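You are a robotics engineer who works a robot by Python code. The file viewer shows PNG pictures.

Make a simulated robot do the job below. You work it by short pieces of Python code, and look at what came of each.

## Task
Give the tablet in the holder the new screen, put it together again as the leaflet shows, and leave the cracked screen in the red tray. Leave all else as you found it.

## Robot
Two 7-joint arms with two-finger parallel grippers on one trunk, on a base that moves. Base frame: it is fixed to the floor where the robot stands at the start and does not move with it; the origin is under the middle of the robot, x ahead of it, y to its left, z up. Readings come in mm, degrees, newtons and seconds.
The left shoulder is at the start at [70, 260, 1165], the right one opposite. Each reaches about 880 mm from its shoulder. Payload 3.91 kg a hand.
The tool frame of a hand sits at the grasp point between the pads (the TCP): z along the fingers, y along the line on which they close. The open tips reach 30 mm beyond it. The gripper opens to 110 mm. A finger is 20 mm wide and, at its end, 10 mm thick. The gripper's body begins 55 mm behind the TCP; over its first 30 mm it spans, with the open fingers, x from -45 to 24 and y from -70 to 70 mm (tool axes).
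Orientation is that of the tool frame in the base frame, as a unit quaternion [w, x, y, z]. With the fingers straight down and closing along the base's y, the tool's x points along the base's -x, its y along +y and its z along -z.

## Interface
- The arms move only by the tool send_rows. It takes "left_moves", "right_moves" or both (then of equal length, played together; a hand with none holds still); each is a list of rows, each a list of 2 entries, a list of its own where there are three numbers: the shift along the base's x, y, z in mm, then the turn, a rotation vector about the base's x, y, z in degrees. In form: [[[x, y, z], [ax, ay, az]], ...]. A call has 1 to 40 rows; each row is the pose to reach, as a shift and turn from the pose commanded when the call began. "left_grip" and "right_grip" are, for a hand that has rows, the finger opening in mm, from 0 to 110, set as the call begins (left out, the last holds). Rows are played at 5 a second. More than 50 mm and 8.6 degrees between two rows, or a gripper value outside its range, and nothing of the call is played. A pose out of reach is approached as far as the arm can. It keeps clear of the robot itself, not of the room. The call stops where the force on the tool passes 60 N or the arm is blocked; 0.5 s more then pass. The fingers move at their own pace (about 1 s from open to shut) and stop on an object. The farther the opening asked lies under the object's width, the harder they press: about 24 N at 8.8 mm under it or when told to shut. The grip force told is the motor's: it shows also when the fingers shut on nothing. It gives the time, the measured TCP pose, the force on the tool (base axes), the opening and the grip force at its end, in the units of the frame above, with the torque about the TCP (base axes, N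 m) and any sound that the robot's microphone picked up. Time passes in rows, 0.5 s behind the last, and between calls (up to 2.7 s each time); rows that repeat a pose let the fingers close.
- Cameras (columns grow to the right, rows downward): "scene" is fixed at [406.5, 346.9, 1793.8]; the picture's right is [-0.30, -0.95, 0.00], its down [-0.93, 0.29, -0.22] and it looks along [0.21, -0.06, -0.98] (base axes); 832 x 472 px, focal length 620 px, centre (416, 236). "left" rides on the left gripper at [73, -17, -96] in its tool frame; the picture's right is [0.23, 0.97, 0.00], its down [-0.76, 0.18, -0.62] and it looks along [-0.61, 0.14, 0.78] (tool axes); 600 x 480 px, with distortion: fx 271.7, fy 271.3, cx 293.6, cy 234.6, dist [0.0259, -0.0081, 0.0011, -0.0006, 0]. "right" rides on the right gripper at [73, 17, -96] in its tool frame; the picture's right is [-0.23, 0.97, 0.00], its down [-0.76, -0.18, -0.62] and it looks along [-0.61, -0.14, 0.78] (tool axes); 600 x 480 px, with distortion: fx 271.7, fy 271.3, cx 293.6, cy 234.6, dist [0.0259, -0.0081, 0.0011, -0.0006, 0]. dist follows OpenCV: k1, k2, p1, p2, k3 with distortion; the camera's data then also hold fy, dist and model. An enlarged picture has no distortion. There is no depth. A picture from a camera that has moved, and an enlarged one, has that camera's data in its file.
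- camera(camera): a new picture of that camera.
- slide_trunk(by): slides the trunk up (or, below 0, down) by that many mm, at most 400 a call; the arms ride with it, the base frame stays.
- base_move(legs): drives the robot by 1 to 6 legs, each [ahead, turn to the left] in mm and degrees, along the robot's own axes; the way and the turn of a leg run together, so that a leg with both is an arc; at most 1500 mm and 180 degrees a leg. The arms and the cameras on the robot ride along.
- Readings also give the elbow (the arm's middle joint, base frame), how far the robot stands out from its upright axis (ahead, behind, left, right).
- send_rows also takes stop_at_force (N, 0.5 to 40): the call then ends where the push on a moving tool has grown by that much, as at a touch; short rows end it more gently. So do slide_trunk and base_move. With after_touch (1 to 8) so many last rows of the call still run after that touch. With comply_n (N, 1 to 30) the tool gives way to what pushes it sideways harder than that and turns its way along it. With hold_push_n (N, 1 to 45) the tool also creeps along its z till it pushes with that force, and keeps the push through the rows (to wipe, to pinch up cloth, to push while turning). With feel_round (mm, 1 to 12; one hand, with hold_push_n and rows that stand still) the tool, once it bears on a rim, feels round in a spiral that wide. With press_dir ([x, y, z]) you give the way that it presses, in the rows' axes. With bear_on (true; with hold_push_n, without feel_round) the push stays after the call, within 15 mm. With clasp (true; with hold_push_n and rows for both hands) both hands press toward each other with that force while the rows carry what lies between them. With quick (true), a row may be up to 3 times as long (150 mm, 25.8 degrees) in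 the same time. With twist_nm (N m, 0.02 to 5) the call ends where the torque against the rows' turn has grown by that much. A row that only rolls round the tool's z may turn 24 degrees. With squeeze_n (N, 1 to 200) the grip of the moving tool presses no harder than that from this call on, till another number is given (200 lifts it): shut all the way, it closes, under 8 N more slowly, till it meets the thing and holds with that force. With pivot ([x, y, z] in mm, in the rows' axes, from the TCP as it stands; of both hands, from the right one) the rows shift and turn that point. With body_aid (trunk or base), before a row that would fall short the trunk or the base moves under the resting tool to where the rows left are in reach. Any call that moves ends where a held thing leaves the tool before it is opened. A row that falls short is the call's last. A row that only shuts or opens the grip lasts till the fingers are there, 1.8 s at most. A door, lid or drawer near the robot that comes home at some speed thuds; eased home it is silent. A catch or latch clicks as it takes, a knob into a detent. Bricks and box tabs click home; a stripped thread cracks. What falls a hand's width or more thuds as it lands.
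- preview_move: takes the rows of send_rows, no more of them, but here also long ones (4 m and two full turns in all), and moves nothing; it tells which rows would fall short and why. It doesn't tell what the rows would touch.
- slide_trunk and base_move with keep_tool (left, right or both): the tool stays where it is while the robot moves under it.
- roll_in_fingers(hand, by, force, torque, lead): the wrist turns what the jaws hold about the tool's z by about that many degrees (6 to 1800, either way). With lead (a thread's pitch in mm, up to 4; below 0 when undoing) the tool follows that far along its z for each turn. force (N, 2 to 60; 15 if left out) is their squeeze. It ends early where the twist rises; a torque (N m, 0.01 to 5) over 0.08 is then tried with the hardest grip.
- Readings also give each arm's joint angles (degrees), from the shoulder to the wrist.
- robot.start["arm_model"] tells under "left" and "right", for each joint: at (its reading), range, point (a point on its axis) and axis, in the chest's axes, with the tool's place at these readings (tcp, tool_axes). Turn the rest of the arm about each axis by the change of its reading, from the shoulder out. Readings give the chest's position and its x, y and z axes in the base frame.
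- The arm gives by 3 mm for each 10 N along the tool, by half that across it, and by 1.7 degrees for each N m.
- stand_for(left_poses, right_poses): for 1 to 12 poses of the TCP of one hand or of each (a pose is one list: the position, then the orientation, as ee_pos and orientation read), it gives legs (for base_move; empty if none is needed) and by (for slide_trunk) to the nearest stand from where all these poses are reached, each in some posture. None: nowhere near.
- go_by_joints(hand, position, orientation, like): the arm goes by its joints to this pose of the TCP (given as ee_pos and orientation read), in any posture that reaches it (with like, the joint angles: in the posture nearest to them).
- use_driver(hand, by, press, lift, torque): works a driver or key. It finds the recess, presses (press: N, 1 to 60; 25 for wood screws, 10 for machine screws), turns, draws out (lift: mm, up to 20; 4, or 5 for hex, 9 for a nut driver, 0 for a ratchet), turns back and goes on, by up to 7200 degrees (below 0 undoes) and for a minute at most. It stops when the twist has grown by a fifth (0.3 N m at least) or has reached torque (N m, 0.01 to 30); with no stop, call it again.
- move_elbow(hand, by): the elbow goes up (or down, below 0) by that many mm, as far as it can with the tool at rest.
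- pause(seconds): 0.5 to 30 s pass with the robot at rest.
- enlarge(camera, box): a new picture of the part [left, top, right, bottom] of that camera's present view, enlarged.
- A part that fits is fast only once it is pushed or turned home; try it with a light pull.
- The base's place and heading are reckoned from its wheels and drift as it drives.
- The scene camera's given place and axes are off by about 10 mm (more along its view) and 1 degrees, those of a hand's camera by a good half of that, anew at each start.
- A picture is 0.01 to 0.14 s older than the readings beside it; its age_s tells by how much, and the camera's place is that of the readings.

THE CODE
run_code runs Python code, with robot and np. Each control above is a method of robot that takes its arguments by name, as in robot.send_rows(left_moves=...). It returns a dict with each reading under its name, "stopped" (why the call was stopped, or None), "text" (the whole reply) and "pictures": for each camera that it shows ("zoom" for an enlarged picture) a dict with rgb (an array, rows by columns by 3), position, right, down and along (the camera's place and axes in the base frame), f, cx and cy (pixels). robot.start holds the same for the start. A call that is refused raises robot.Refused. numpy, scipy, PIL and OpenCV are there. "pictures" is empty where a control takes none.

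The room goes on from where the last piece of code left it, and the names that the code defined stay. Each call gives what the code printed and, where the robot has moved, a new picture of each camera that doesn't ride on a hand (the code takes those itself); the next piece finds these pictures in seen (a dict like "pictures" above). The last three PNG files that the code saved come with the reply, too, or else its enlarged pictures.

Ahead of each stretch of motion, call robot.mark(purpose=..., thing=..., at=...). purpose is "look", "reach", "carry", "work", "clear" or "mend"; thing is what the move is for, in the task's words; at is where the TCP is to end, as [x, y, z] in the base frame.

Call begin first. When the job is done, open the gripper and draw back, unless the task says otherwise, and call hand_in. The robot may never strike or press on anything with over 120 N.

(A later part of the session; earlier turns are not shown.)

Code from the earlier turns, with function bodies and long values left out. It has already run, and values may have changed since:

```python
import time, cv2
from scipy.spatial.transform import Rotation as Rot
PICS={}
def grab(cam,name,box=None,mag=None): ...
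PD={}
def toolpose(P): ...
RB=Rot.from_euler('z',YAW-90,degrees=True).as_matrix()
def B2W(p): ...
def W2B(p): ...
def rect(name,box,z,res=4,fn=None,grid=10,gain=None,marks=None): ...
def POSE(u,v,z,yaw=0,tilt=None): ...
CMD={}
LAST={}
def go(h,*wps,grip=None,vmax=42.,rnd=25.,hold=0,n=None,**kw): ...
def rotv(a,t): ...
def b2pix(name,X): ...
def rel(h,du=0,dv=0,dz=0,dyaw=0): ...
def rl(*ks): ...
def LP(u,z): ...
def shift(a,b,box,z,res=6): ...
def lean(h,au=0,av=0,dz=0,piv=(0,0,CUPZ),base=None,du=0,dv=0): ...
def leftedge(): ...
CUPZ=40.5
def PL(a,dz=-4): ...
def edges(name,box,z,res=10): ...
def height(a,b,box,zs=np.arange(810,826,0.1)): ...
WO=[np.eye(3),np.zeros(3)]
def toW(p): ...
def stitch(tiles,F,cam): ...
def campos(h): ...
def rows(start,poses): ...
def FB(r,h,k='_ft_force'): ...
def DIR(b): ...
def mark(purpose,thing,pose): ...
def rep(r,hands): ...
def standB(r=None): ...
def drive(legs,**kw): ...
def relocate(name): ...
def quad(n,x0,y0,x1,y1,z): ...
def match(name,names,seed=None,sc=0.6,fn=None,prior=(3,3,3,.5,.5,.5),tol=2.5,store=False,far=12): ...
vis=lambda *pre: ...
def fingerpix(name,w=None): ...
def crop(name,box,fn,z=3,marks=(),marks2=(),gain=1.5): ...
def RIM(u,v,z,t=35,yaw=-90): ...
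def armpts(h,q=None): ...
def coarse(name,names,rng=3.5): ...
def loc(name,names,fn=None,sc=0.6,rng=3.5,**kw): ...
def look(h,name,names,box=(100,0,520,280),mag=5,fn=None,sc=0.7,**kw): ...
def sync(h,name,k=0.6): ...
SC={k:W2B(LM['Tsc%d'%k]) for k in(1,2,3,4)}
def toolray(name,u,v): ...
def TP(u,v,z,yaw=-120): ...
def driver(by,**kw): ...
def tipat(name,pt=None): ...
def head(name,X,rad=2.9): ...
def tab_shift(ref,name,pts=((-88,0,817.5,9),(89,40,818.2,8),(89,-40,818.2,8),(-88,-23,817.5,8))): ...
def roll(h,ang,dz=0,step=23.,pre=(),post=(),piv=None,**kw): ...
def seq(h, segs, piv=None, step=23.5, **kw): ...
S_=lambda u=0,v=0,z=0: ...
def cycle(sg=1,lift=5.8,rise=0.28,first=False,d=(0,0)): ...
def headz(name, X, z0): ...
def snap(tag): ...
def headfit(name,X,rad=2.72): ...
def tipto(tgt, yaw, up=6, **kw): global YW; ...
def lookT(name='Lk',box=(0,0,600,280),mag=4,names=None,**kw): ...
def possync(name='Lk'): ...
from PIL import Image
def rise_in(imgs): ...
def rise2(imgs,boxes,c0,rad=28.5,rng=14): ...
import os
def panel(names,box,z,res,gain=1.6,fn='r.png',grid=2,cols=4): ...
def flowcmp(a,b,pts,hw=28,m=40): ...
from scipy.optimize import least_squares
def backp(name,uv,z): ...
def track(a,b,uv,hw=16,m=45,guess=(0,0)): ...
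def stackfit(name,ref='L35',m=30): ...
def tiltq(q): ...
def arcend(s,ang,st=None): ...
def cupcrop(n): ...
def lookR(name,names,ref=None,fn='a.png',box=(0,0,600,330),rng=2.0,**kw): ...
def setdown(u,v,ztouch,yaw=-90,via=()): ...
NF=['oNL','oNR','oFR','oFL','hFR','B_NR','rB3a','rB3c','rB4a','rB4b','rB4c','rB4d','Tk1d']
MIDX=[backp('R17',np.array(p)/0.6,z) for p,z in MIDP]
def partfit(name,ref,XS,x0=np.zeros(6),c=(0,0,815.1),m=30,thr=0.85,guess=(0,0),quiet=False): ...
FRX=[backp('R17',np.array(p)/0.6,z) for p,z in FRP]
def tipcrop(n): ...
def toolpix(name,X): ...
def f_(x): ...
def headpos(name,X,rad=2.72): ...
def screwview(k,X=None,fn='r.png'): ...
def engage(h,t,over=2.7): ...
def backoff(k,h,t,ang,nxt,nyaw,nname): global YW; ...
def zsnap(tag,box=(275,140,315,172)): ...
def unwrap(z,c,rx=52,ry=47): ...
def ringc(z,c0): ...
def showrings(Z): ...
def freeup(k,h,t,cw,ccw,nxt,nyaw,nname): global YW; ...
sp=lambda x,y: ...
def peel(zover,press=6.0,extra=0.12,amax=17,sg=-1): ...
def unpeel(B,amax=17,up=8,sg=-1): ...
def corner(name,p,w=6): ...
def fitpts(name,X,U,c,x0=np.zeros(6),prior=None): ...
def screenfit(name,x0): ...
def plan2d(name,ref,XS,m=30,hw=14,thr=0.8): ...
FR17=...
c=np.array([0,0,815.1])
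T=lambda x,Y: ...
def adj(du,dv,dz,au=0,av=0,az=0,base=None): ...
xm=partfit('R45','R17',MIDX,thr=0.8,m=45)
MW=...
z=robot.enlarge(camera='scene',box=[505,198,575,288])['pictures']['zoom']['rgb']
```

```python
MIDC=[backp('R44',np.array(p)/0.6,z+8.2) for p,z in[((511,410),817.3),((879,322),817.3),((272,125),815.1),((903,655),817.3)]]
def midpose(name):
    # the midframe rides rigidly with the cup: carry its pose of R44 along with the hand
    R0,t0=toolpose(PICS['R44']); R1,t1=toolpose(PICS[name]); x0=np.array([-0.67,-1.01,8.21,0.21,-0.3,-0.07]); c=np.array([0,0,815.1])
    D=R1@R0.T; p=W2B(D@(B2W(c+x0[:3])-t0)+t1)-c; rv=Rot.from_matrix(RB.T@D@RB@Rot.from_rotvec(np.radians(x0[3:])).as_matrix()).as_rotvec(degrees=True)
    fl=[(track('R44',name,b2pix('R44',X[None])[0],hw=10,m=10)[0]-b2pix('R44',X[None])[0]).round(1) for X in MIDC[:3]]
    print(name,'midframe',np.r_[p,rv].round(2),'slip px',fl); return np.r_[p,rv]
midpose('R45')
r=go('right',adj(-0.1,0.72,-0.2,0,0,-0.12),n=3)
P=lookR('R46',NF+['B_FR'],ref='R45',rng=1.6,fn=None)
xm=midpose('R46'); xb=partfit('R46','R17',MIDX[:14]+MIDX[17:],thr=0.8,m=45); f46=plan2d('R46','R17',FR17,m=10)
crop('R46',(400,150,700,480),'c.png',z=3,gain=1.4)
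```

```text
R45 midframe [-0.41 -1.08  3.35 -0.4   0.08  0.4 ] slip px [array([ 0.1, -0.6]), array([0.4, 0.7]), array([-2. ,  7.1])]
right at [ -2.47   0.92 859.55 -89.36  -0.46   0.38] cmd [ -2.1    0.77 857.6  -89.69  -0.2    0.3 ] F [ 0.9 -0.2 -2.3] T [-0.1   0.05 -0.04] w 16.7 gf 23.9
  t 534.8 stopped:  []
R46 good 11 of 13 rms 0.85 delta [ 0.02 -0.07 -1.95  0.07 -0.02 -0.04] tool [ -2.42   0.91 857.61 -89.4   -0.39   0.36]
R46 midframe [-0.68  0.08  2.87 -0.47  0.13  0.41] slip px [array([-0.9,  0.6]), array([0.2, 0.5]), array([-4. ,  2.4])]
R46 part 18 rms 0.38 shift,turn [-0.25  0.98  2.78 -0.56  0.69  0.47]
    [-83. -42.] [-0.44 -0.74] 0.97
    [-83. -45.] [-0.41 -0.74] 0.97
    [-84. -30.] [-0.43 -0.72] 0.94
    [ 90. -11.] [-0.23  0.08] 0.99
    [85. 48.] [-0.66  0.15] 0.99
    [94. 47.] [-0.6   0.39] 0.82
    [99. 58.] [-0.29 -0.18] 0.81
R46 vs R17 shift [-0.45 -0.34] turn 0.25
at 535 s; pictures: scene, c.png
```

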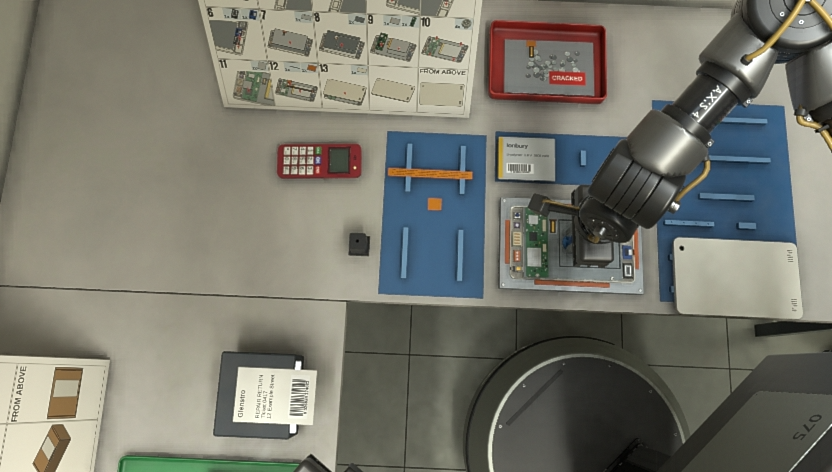

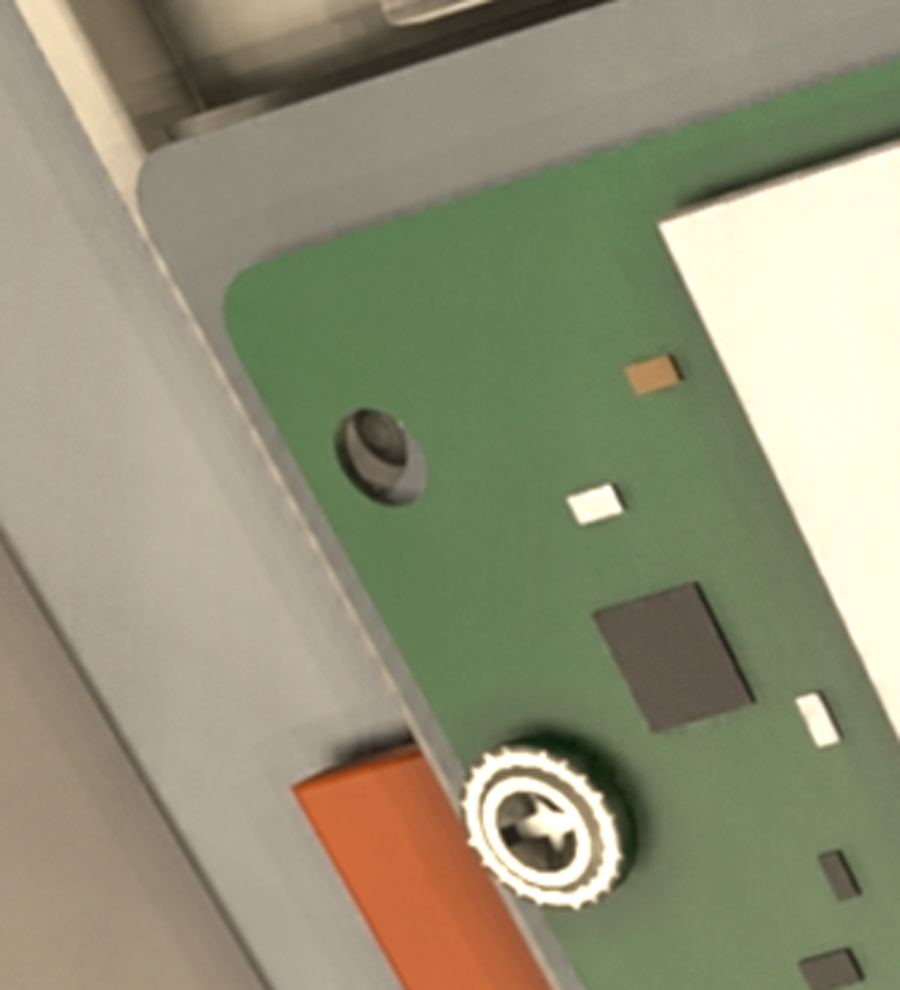

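```python
r=go('right',adj(0.05,-0.45,-0.1,0.1,0,-0.05),n=2)
P=lookR('R47',NF+['B_FR'],ref='R46',rng=1.2,fn=None)
xm=midpose('R47'); xb=partfit('R47','R17',MIDX[:14]+MIDX[17:],thr=0.8,m=45); f47=plan2d('R47','R17',FR17,m=10)
def relpins(x,f): 
    return [np.round(x[:2]-f[:2]+np.radians(x[5]-f[2])*np.array([-v,u]),2).tolist() for u,v in[(-69.5,-54.6),(-69.5,54.6),(62.4,0)]]
print('mid',relpins(xm,f47),'board',relpins(xb,f47)[:2])
crop('R47',(400,150,700,480),'c.png',z=3,gain=1.4)
```

```text
right at [ -0.59  -0.3  859.32 -89.85  -0.04   0.39] cmd [ -2.05   0.25 857.5  -89.74  -0.1    0.3 ] F [ 1.   0.5 -1.8] T [-0.08  0.05  0.02] w 16.7 gf 23.9
  t 535.6 stopped:  []
R47 good 12 of 14 rms 0.65 delta [-2.03  1.09 -0.91  0.05  0.01 -0.04] tool [ -2.65   0.82 858.38 -89.89   0.01   0.41]
R47 midframe [-0.95  0.24  3.64 -0.08  0.18 -0.09] slip px [array([-1.4,  2.7]), array([-1.1, -1.2]), array([-8.7,  4.3])]
R47 part 18 rms 0.69 shift,turn [-0.47  0.71  3.56 -0.79  0.84  0.12]
    [-83. -42.] [-0.63 -0.62] 0.98
    [-83. -45.] [-0.61 -0.64] 0.98
    [-90. -42.] [-0.61 -0.56] 0.99
    [-84. -30.] [-0.61 -0.62] 0.92
    [ 90. -11.] [-0.29 -0.31] 1.0
    [85. 48.] [-0.54 -0.21] 0.99
    [94. 47.] [-0.5  -0.05] 0.88
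    [99. 58.] [-0.54 -0.14] 0.81
R47 vs R17 shift [-0.55 -0.41] turn 0.11
mid [[-0.58, 0.89], [-0.21, 0.89], [-0.39, 0.43]] board [[0.09, 1.11], [0.07, 1.11]]
at 536 s; pictures: scene, c.png
```

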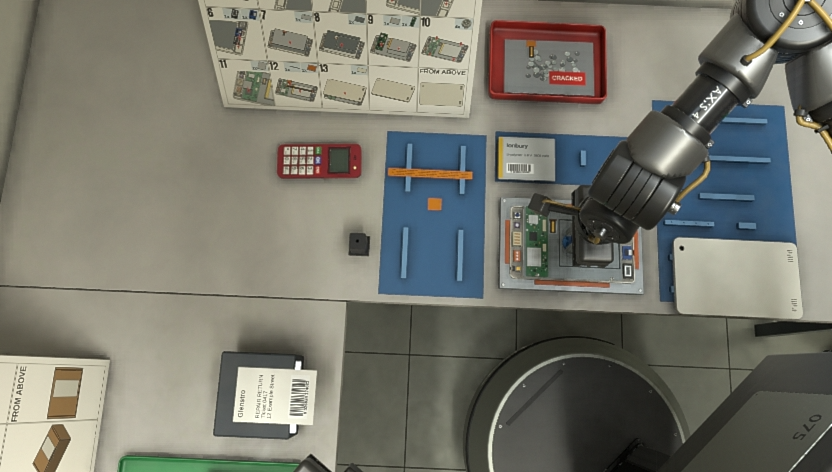

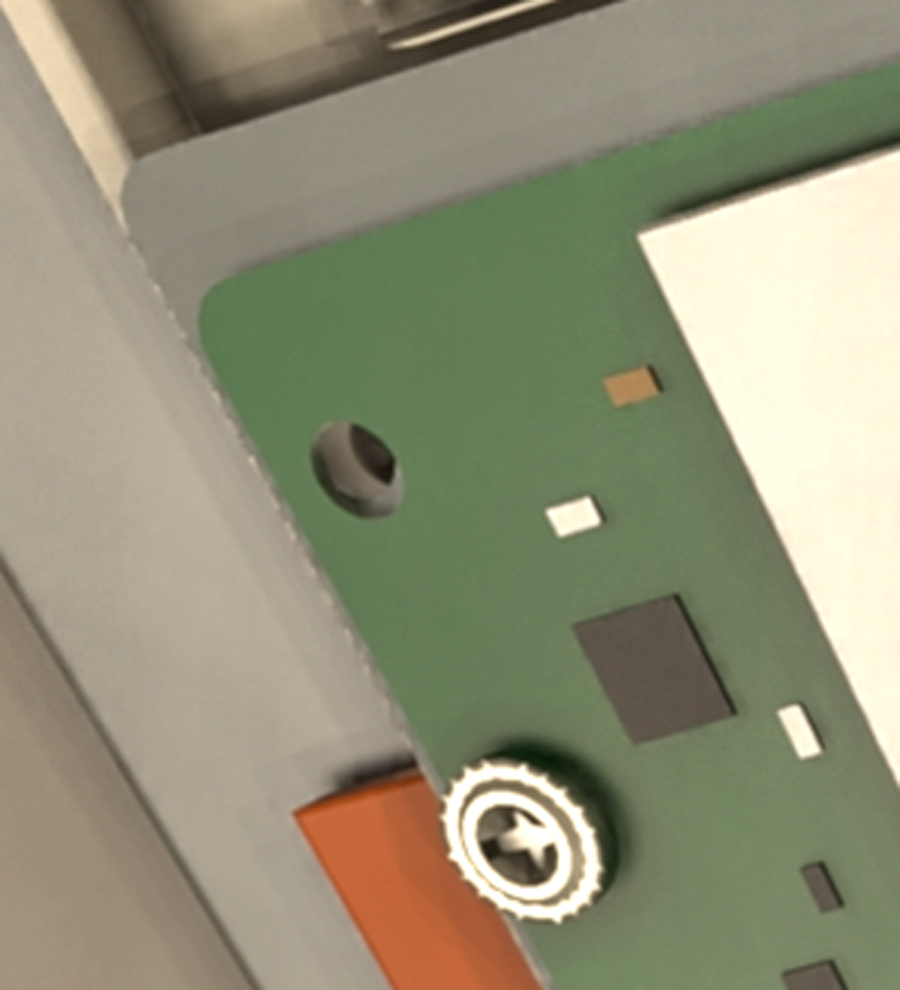

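```python
def state(name,ref):
    P=lookR(name,NF+['B_FR'],ref=ref,rng=1.2,fn=None)
    xm=midpose(name); xb=partfit(name,'R17',MIDX[:14]+MIDX[17:],thr=0.8,m=45); f=plan2d(name,'R17',FR17[:5]+FR17[5:8],m=10)
    print('board rel pins',relpins(xb,f)[:2],'heights at screws',[round(float(T(xb,[*SC[k][:2],815.1])[0][2]-815.1),1) for k in SC])
    im=PICS[name]['rgb']; k=3
    Image.fromarray(np.clip(np.hstack([cv2.resize(im[y:y+330,x:x+250],None,fx=2.2,fy=2.2,interpolation=cv2.INTER_CUBIC) for x,y in[(420,150),(1480,0),(1470,880)]])*1.4,0,255).astype(np.uint8)).save('c.png')
    return xm,xb,f
r=go('right',adj(0.1,-0.8,-0.5,0,0,0.1),adj(0.1,-0.8,-1.3,0,0,0.1),n=4,hold=2); print(RB.T@WO[0]@np.array(r['right_mean force']))
xm,xb,f=state('R48','R47')
```

```text
right at [ -0.47  -1.43 859.12 -89.89   0.12   0.35] cmd [ -1.95  -0.55 856.2  -89.64  -0.1    0.3 ] F [ 0.9  0.2 -1.1] T [-0.01 -0.01  0.03] w 16.7 gf 24.3
  t 537.0 stopped:  []
[ 0.5  -0.28 -0.86]
R48 good 13 of 13 rms 0.75 delta [-1.79  0.74 -2.01  0.01  0.03  0.  ] tool [ -2.31  -0.67 857.07 -89.89   0.13   0.38]
R48 midframe [-0.59 -1.17  2.33  0.04  0.16 -0.08] slip px [array([-0.6,  0.6]), array([0. , 0.8]), array([-3.4,  3. ])]
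R48 part 18 rms 0.59 shift,turn [-0.1  -0.74  2.28  0.21  0.69  0.1 ]
    [-83. -42.] [-0.47 -0.68] 0.99
    [-83. -45.] [-0.46 -0.66] 0.99
    [-84. -30.] [-0.41 -0.73] 0.93
    [ 90. -11.] [-0.17 -0.76] 1.0
    [85. 48.] [-0.3  -0.64] 0.99
    [94. 47.] [-0.24 -0.61] 0.97
R48 vs R17 shift [-0.35 -0.68] turn -0.01
board rel pins [[0.35, -0.19], [0.14, -0.19]] heights at screws [3.2, 2.8, 1.7, 1.3]
at 537 s; pictures: scene, c.png
```

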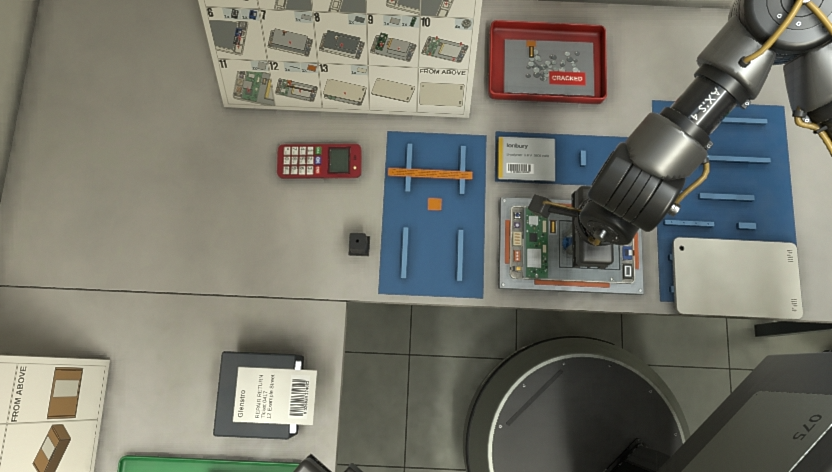

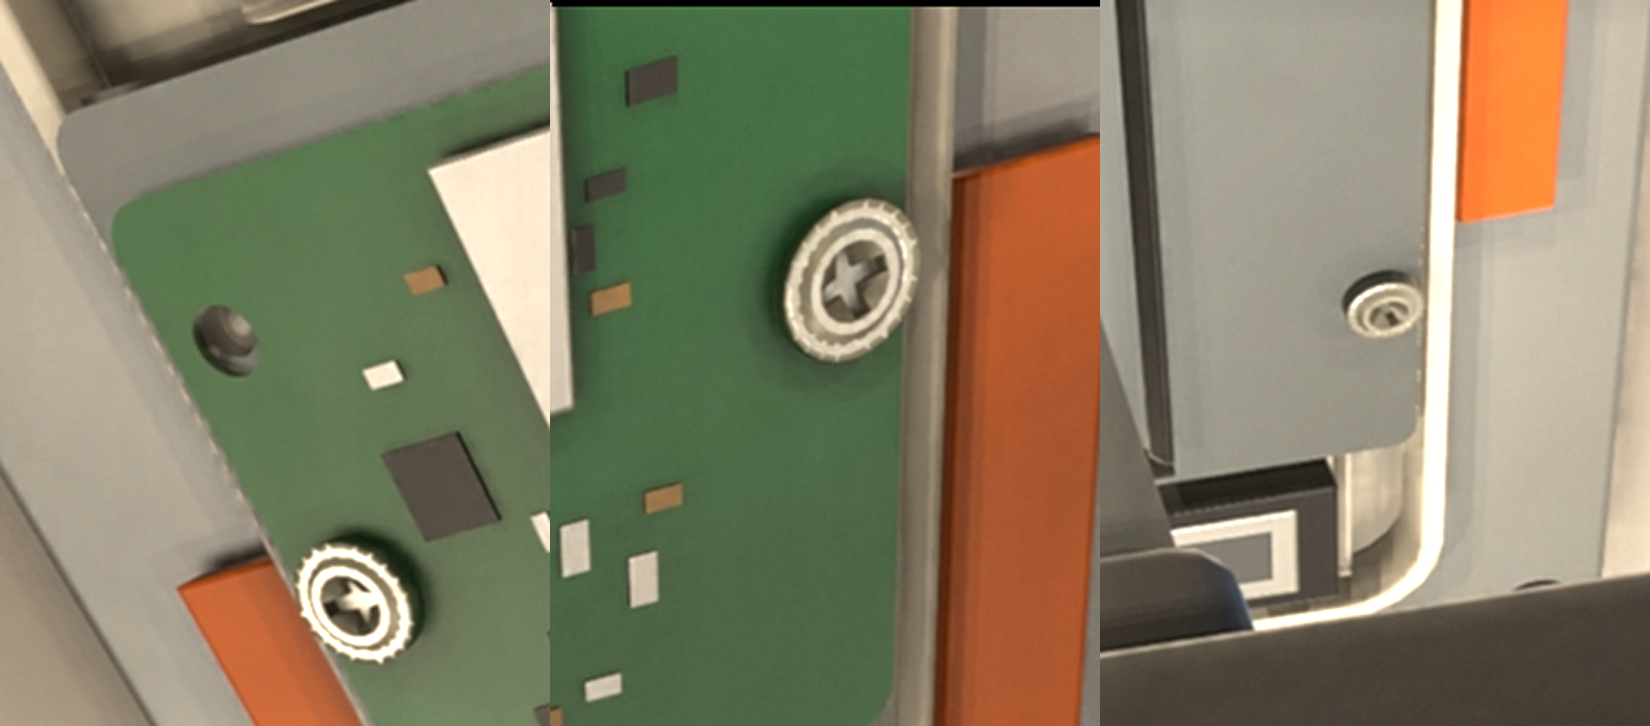

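```python
r=go('right',adj(0.0,0.15,-3.6,0,-0.2,0),n=5,hold=2); print(RB.T@WO[0]@np.array(r['right_mean force']))
xm,xb,f=state('R49','R48')
```

```text
right at [ -1.42  -1.76 856.42 -89.89   0.09   0.28] cmd [ -2.09  -0.4  852.6  -89.64  -0.1    0.1 ] F [0.5 0.5 2.9] T [ 0.01 -0.06 -0.01] w 16.7 gf 24.0
  t 538.5 stopped:  []
[0.65 0.3  3.15]
R49 good 13 of 13 rms 0.9 delta [-0.97  1.23 -1.62  0.09  0.07 -0.  ] tool [ -2.5   -0.38 854.69 -89.9    0.18   0.35]
R49 midframe [-0.76 -0.84 -0.05  0.09  0.12 -0.09] slip px [array([-0.3, -0.4]), array([-0.3,  0.1]), array([-10.,   6.])]
R49 part 18 rms 0.65 shift,turn [-0.35 -0.52 -0.09  0.17  0.18 -0.01]
    [-83. -42.] [-0.46 -0.67] 0.99
    [-83. -45.] [-0.45 -0.68] 0.97
    [-84. -30.] [-0.41 -0.68] 0.95
    [ 90. -11.] [-0.29 -0.81] 0.99
    [85. 48.] [-0.41 -0.58] 0.98
R49 vs R17 shift [-0.41 -0.69] turn -0.01
board rel pins [[0.06, 0.16], [0.06, 0.16]] heights at screws [0.3, -0.1, -0.1, -0.5]
at 539 s; pictures: scene, c.png
```

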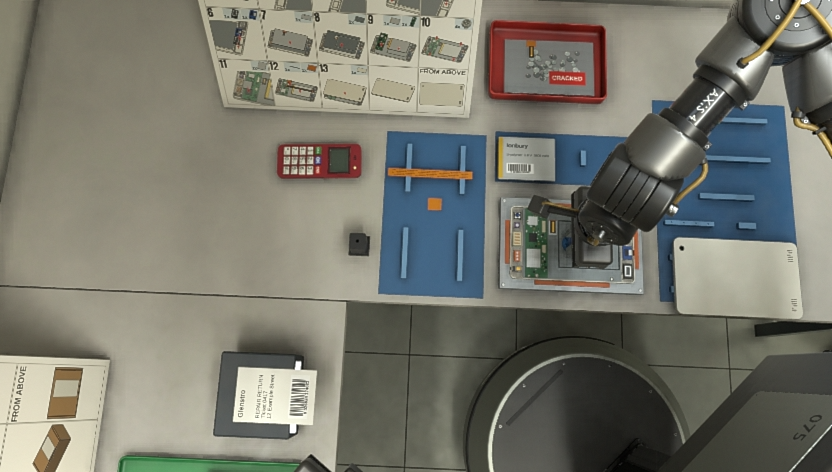

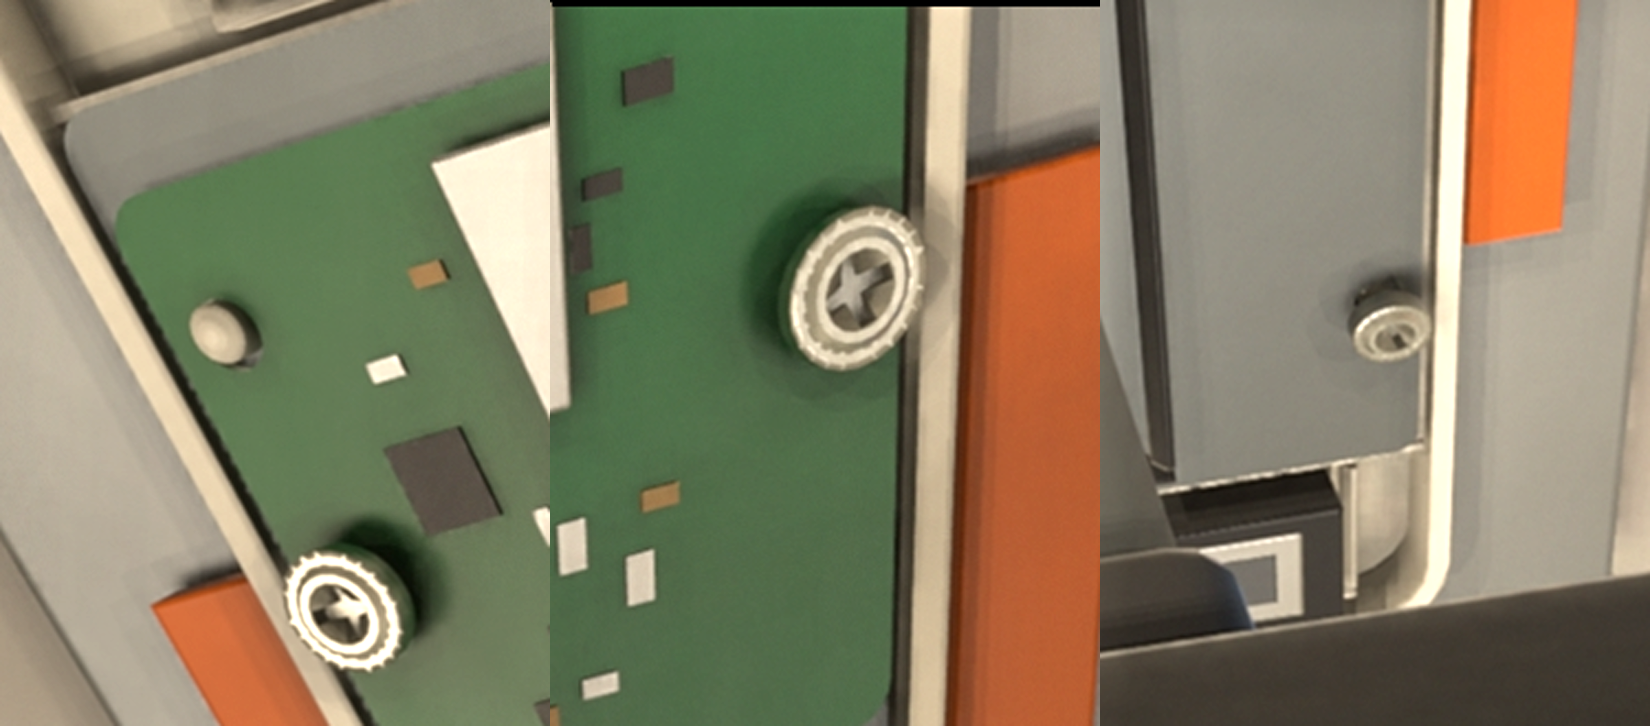

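```python
mark('work','midframe with the board on it',rel('right',0,0,-4))
B1_=peel(-1.7,press=5.8,sg=1)
mark('clear','midframe with the board on it',lean('right',17,dz=8,base=B1_,piv=(0,-15,CUPZ)))
r=unpeel(B1_,sg=1)
P=grab('right','R50',box=[0,0,600,330],mag=4); P['w']=LAST['right_grip_width']; PD['R50']=PD['R49'].copy()
loc('R50',NF+['B_FR','rB3b','rB3d'],'a.png',0.6,rng=2.4,prior=(3,3,3,.2,.2,.3))
```

```text
right at [ -1.09 -13.73 857.7  -89.71  17.03   0.52] cmd [ -2.09 -12.89 849.46 -89.62  16.9    0.1 ] F [ 2.   2.  15.6] T [ 0.04 -0.03  0.02] w 16.7 gf 23.8
  t 540.4 stopped:  []
right at [ -2.46 -13.8  867.6  -89.62  17.1    0.08] cmd [ -2.09 -12.89 864.94 -89.62  16.9    0.1 ] F [0.4 0.  0.3] T [-0.02 -0.01 -0.03] w 16.7 gf 23.7
  t 541.7 stopped:  []
R50 good 15 of 16 rms 0.74 delta [-0.62  0.29 -1.3  -0.04  0.    0.  ] tool [ -3.08 -13.58 866.29 -89.61  17.06   0.08]
at 542 s; pictures: scene, a.png
```

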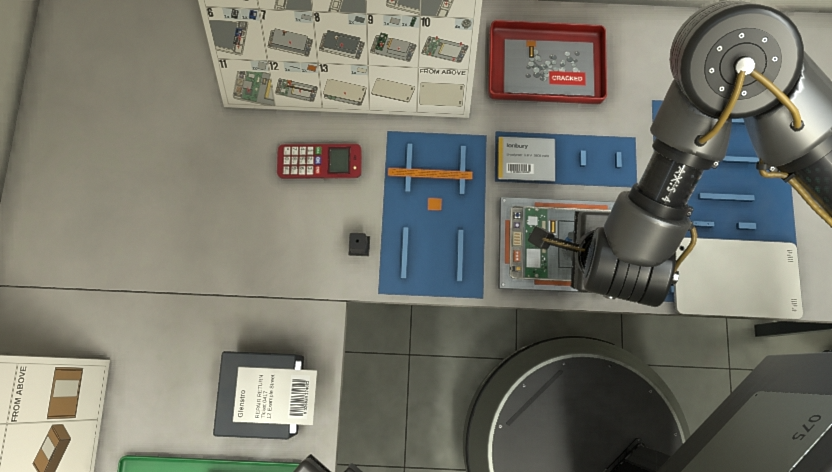

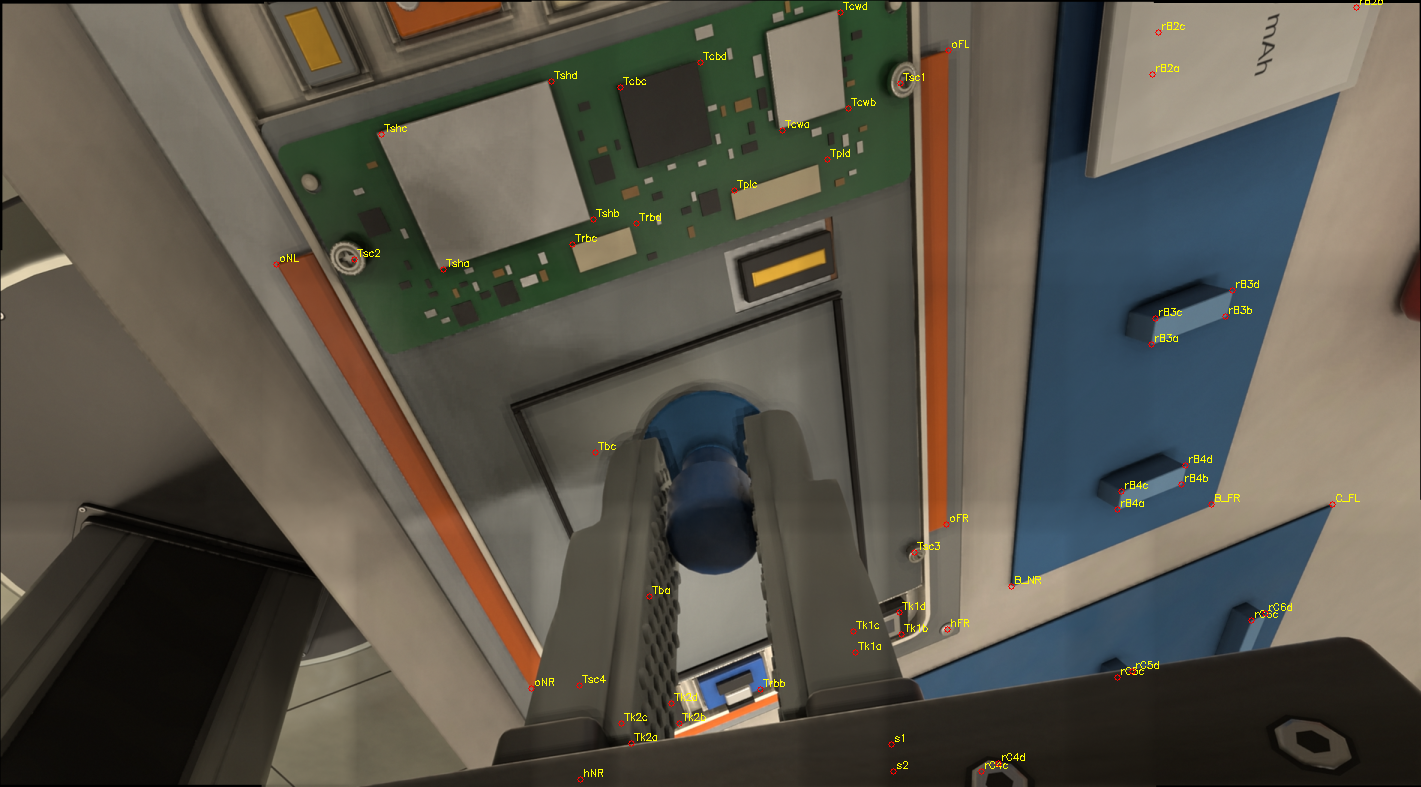

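```python
tg=POSE(-73.5,143.5,860,-90)
mark('reach','battery',tg)
r=go('right',POSE(-6,0,880,-90),POSE(-70,135,876,-90),tg,rnd=16)
P=grab('right','R51',box=[0,0,600,330],mag=4); P['w']=LAST['right_grip_width']; PD['R51']=PD['R49'].copy()
NBt=['A_FR','B_FL','B_NL','hFL','oLF','oFL','rB3a','rB3c']
loc('R51',NBt,'a.png',0.6,rng=2.4,prior=(3,3,3,.15,.15,.3))
BP=[((484,279),819.1),((493,312),819.1),((842,181),819.1),((845,221),819.1),((553,330),819.1),((631,312),819.1),((770,278),819.1),((700,296),819.1),((786,330),819.1),((580,375),819.1),((712,345),819.1)]
BX=[backp('R10',np.array(p)/0.6,z) for p,z in BP]
xbat=partfit('R51','R10',BX,x0=np.array([-100,143,-5,0,0,0.]),c=(27.7,0,819.1),m=45,thr=0.75)
```

```text
right at [-73.07 143.91 862.58 -90.11   0.1   -0.17] cmd [-73.5 143.5 860.  -90.    0.    0. ] F [-0.3  0.4 -0.5] T [ 0.01  0.03 -0.01] w 16.7 gf 24.5
  t 543.8 stopped:  []
R51 good 5 of 8 rms 1.08 delta [-0.99  0.71 -1.55  0.01 -0.06 -0.05] tool [-73.98 144.57 861.11 -90.16   0.11  -0.23]
R51 part 11 rms 15.12 shift,turn [-101.54  143.59   -5.26    0.59    0.31    0.19]
at 544 s; pictures: scene, a.png
```

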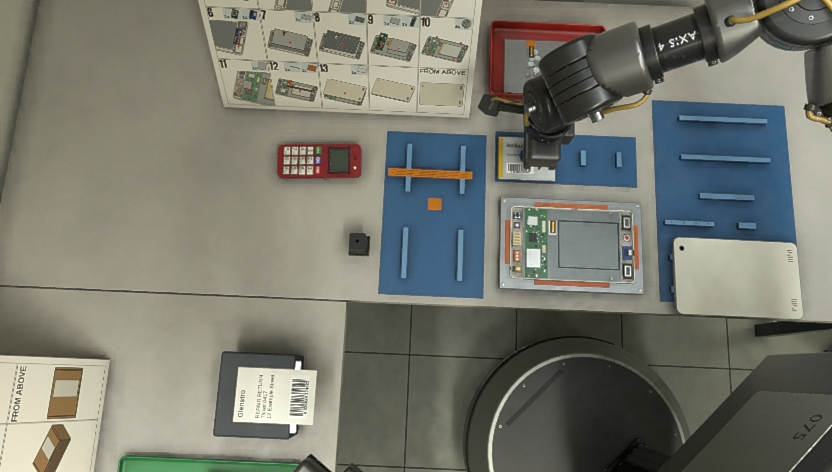

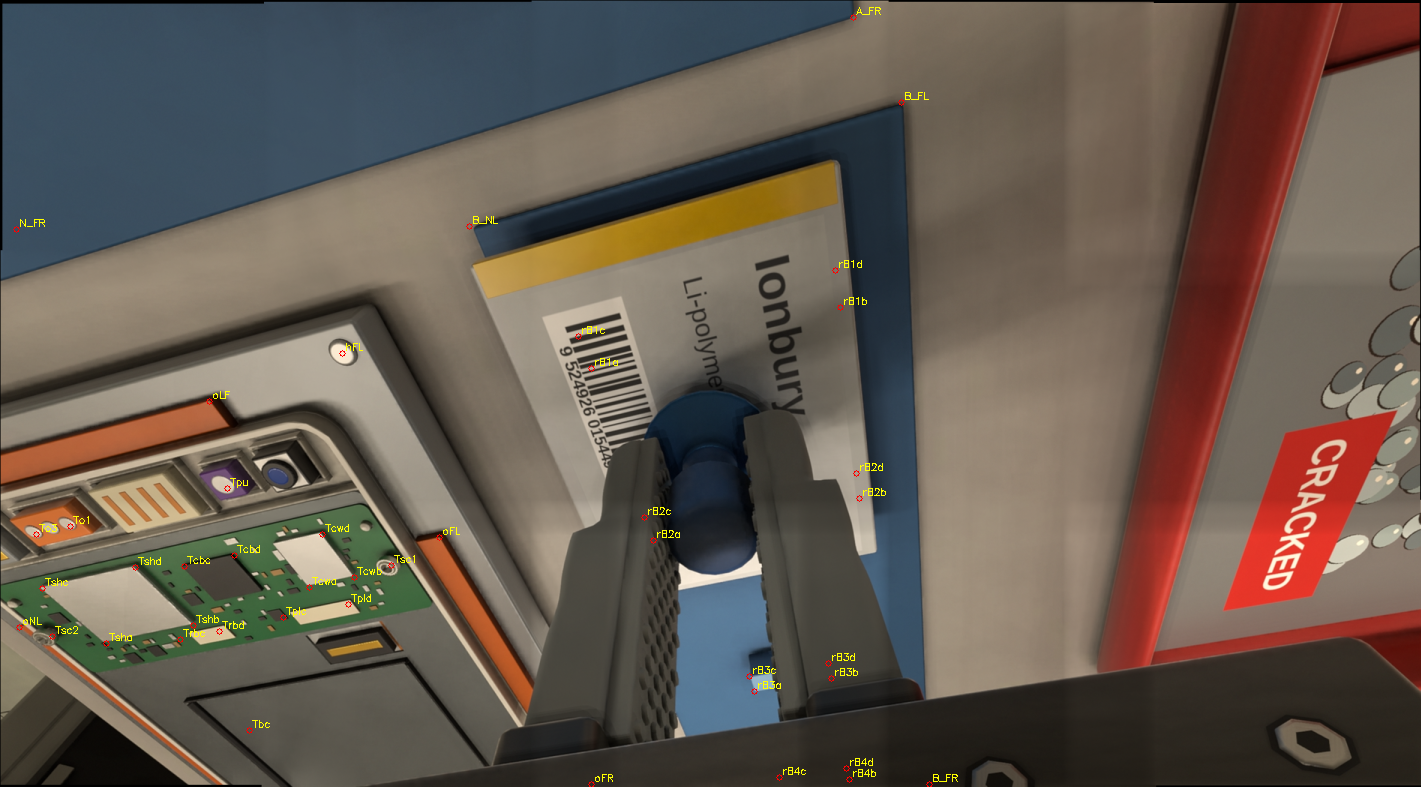

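```python
sync('right','R51',k=0)
r=go('right',POSE(-73.8,143.7,856,-90),POSE(-73.8,143.7,849.6,-90),vmax=3.6,rnd=2)
mark('carry','battery',POSE(27,-0.8,858.6,-90))
r=go('right',POSE(-72,141,877,-90),POSE(25,2,877,-90),POSE(27,-0.8,863.3,-90),rnd=10,vmax=36)
P=lookR('R52',NF+['B_FR'],ref='R49',rng=2.4)
xbat=partfit('R52','R12',[x+[0,0,0] for x in [backp('R12',track('R10','R12',b2pix('R10',X[None])[0],m=35)[0],822.9) for X in BX]],c=(27.7,0,822.9),m=30,thr=0.75)
pk=plan2d('R52','R10',[backp('R10',np.array(p)/0.6,z) for p,z in[((473,269),817.3),((856,162),817.3),((380,94),818.4),((540,41),818.4),((524,75),817.6),((831,16),817.6),((415,150),817.)]],m=12)
ims=[]
for n,z in(('R10',819.1),('R52',823.7),('R52',817.3)):
    row=[]
    for bx in[(-26,-43,-12,-29),(-26,29,-12,43),(67,29,81,43)]:
        rect(n,bx,z,24,'t_.png',grid=2,gain=1.6); row.append(np.array(Image.open('t_.png')))
    ims.append(np.hstack(row))
os.remove('t_.png'); Image.fromarray(np.vstack(ims)).save('r.png')
```

```text
right at [-72.7  142.12 853.8  -90.06   0.2   -0.2 ] cmd [-73.8 143.7 849.6 -90.    0.    0. ] F [ 1.4 -0.4  7.9] T [0.02 0.01 0.  ] w 16.7 gf 24.1
  t 545.1 stopped:  []
right at [ 27.67  -4.02 864.45 -90.14   0.07  -0.13] cmd [ 27.   -0.8 863.3 -90.    0.    0. ] F [ 0.5 -0.3 -0.8] T [-0.01  0.02  0.  ] w 16.7 gf 24.0
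  t 547.2 stopped:  []
R52 good 11 of 12 rms 0.72 delta [-0.89  1.61 -1.36  0.02 -0.07  0.04] tool [ 26.91  -2.32 863.17 -90.09   0.09  -0.21]
R52 part 11 rms 5.0 shift,turn [-0.36 -2.43  0.88 -0.5   0.25 -0.21]
    [-21. -38.] [-0.72 -0.85] 0.99
    [-22.  39.] [-0.64 -0.72] 0.98
    [-52. -41.] [-0.25 -0.54] 1.0
    [-52. -11.] [-0.2 -0.5] 0.99
    [-48. -15.] [-0.22 -0.55] 1.0
    [-43. -39.] [-0.13 -0.47] 0.95
R52 vs R10 shift [-0.28 -0.54] turn 0.04
at 547 s; pictures: scene, a.png, r.png
```

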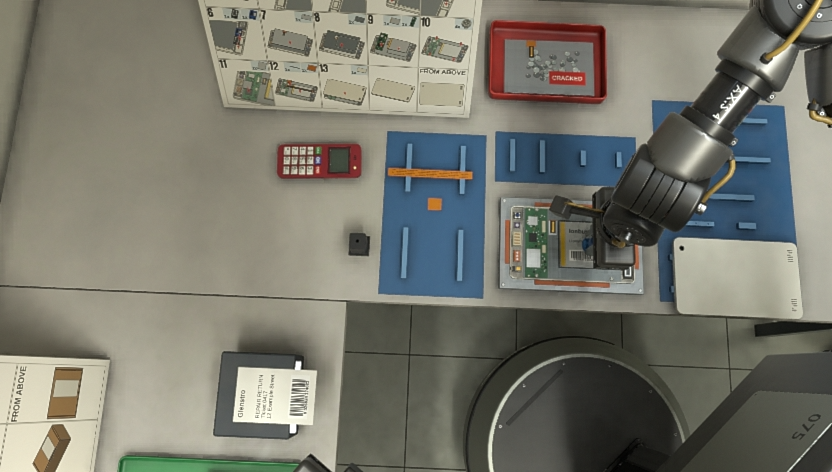

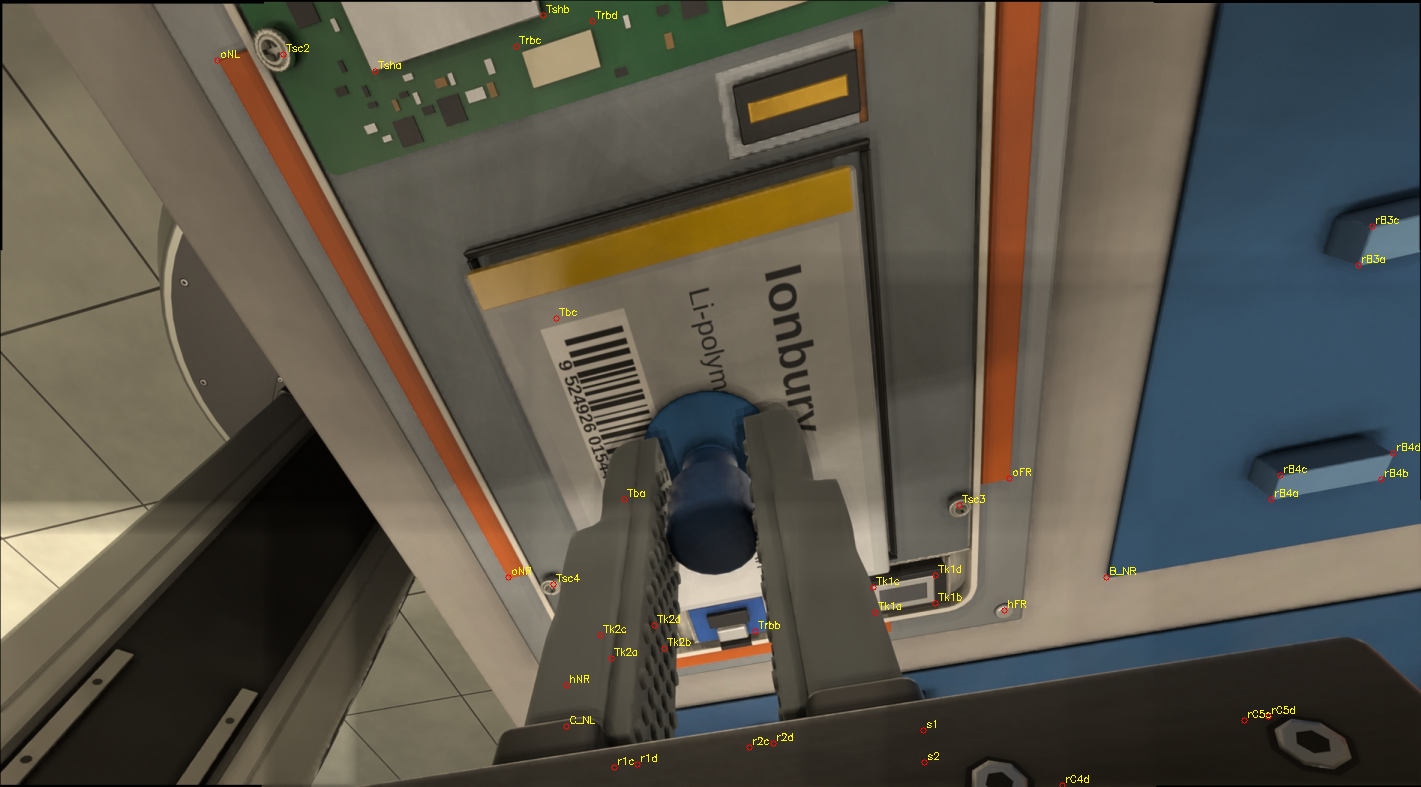

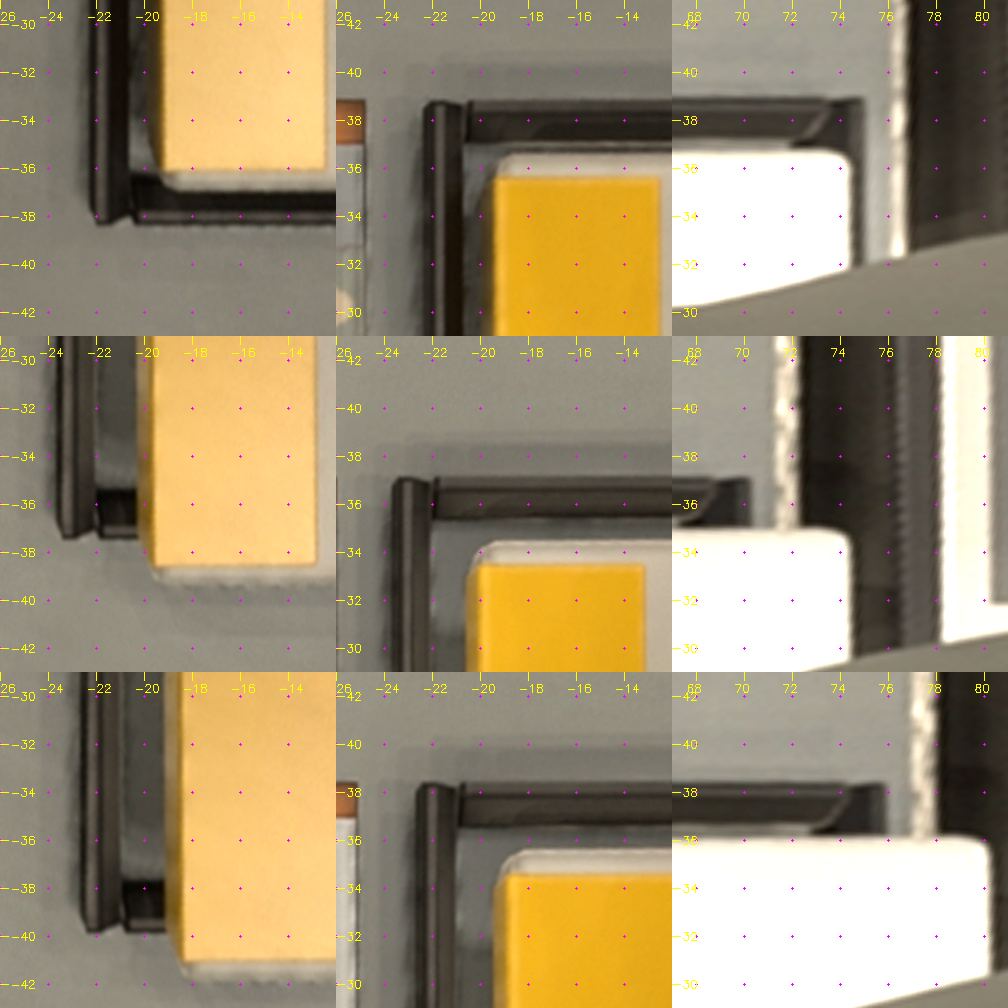

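```python
Image.fromarray(PICS['R52']['rgb']).save('a.png'); print(PICS['R52']['rgb'].shape)
print(W2B(CMD['right'][0]), W2B(toolpose(PICS['R52'])[1]))
```

```text
(1311, 2368, 3)
[ 27.   -0.8 863.3] [ 26.91  -2.32 863.17]
at 547 s; pictures: none, as the robot has not moved
```

```python
im=PICS['R52']['rgb']; Image.fromarray(np.clip(im*1.2,0,255).astype(np.uint8)).resize((1421,787)).save('a.png')
rect('R52',(-20,-70,75,60),823.7,9,'b.png',grid=10,gain=1.4)
rect('R10',(-20,-70,75,60),819.1,9,'c.png',grid=10,gain=1.4)
print(BX)
```

```text
[array([-19.37, -36.08, 819.1 ]), array([-12.9 , -37.11, 819.1 ]), array([-19.44,  35.63, 819.1 ]), array([-12.58,  35.5 , 819.1 ]), array([ -6.41, -26.41, 819.1 ]), array([ -6.04,  -9.31, 819.1 ]), array([ -5.76,  19.83, 819.1 ]), array([ -5.73,   5.35, 819.1 ]), array([  5.38,  21.33, 819.1 ]), array([  4.34, -24.32, 819.1 ]), array([  4.77,   5.45, 819.1 ])]
at 547 s; pictures: a.png, b.png, c.png
```

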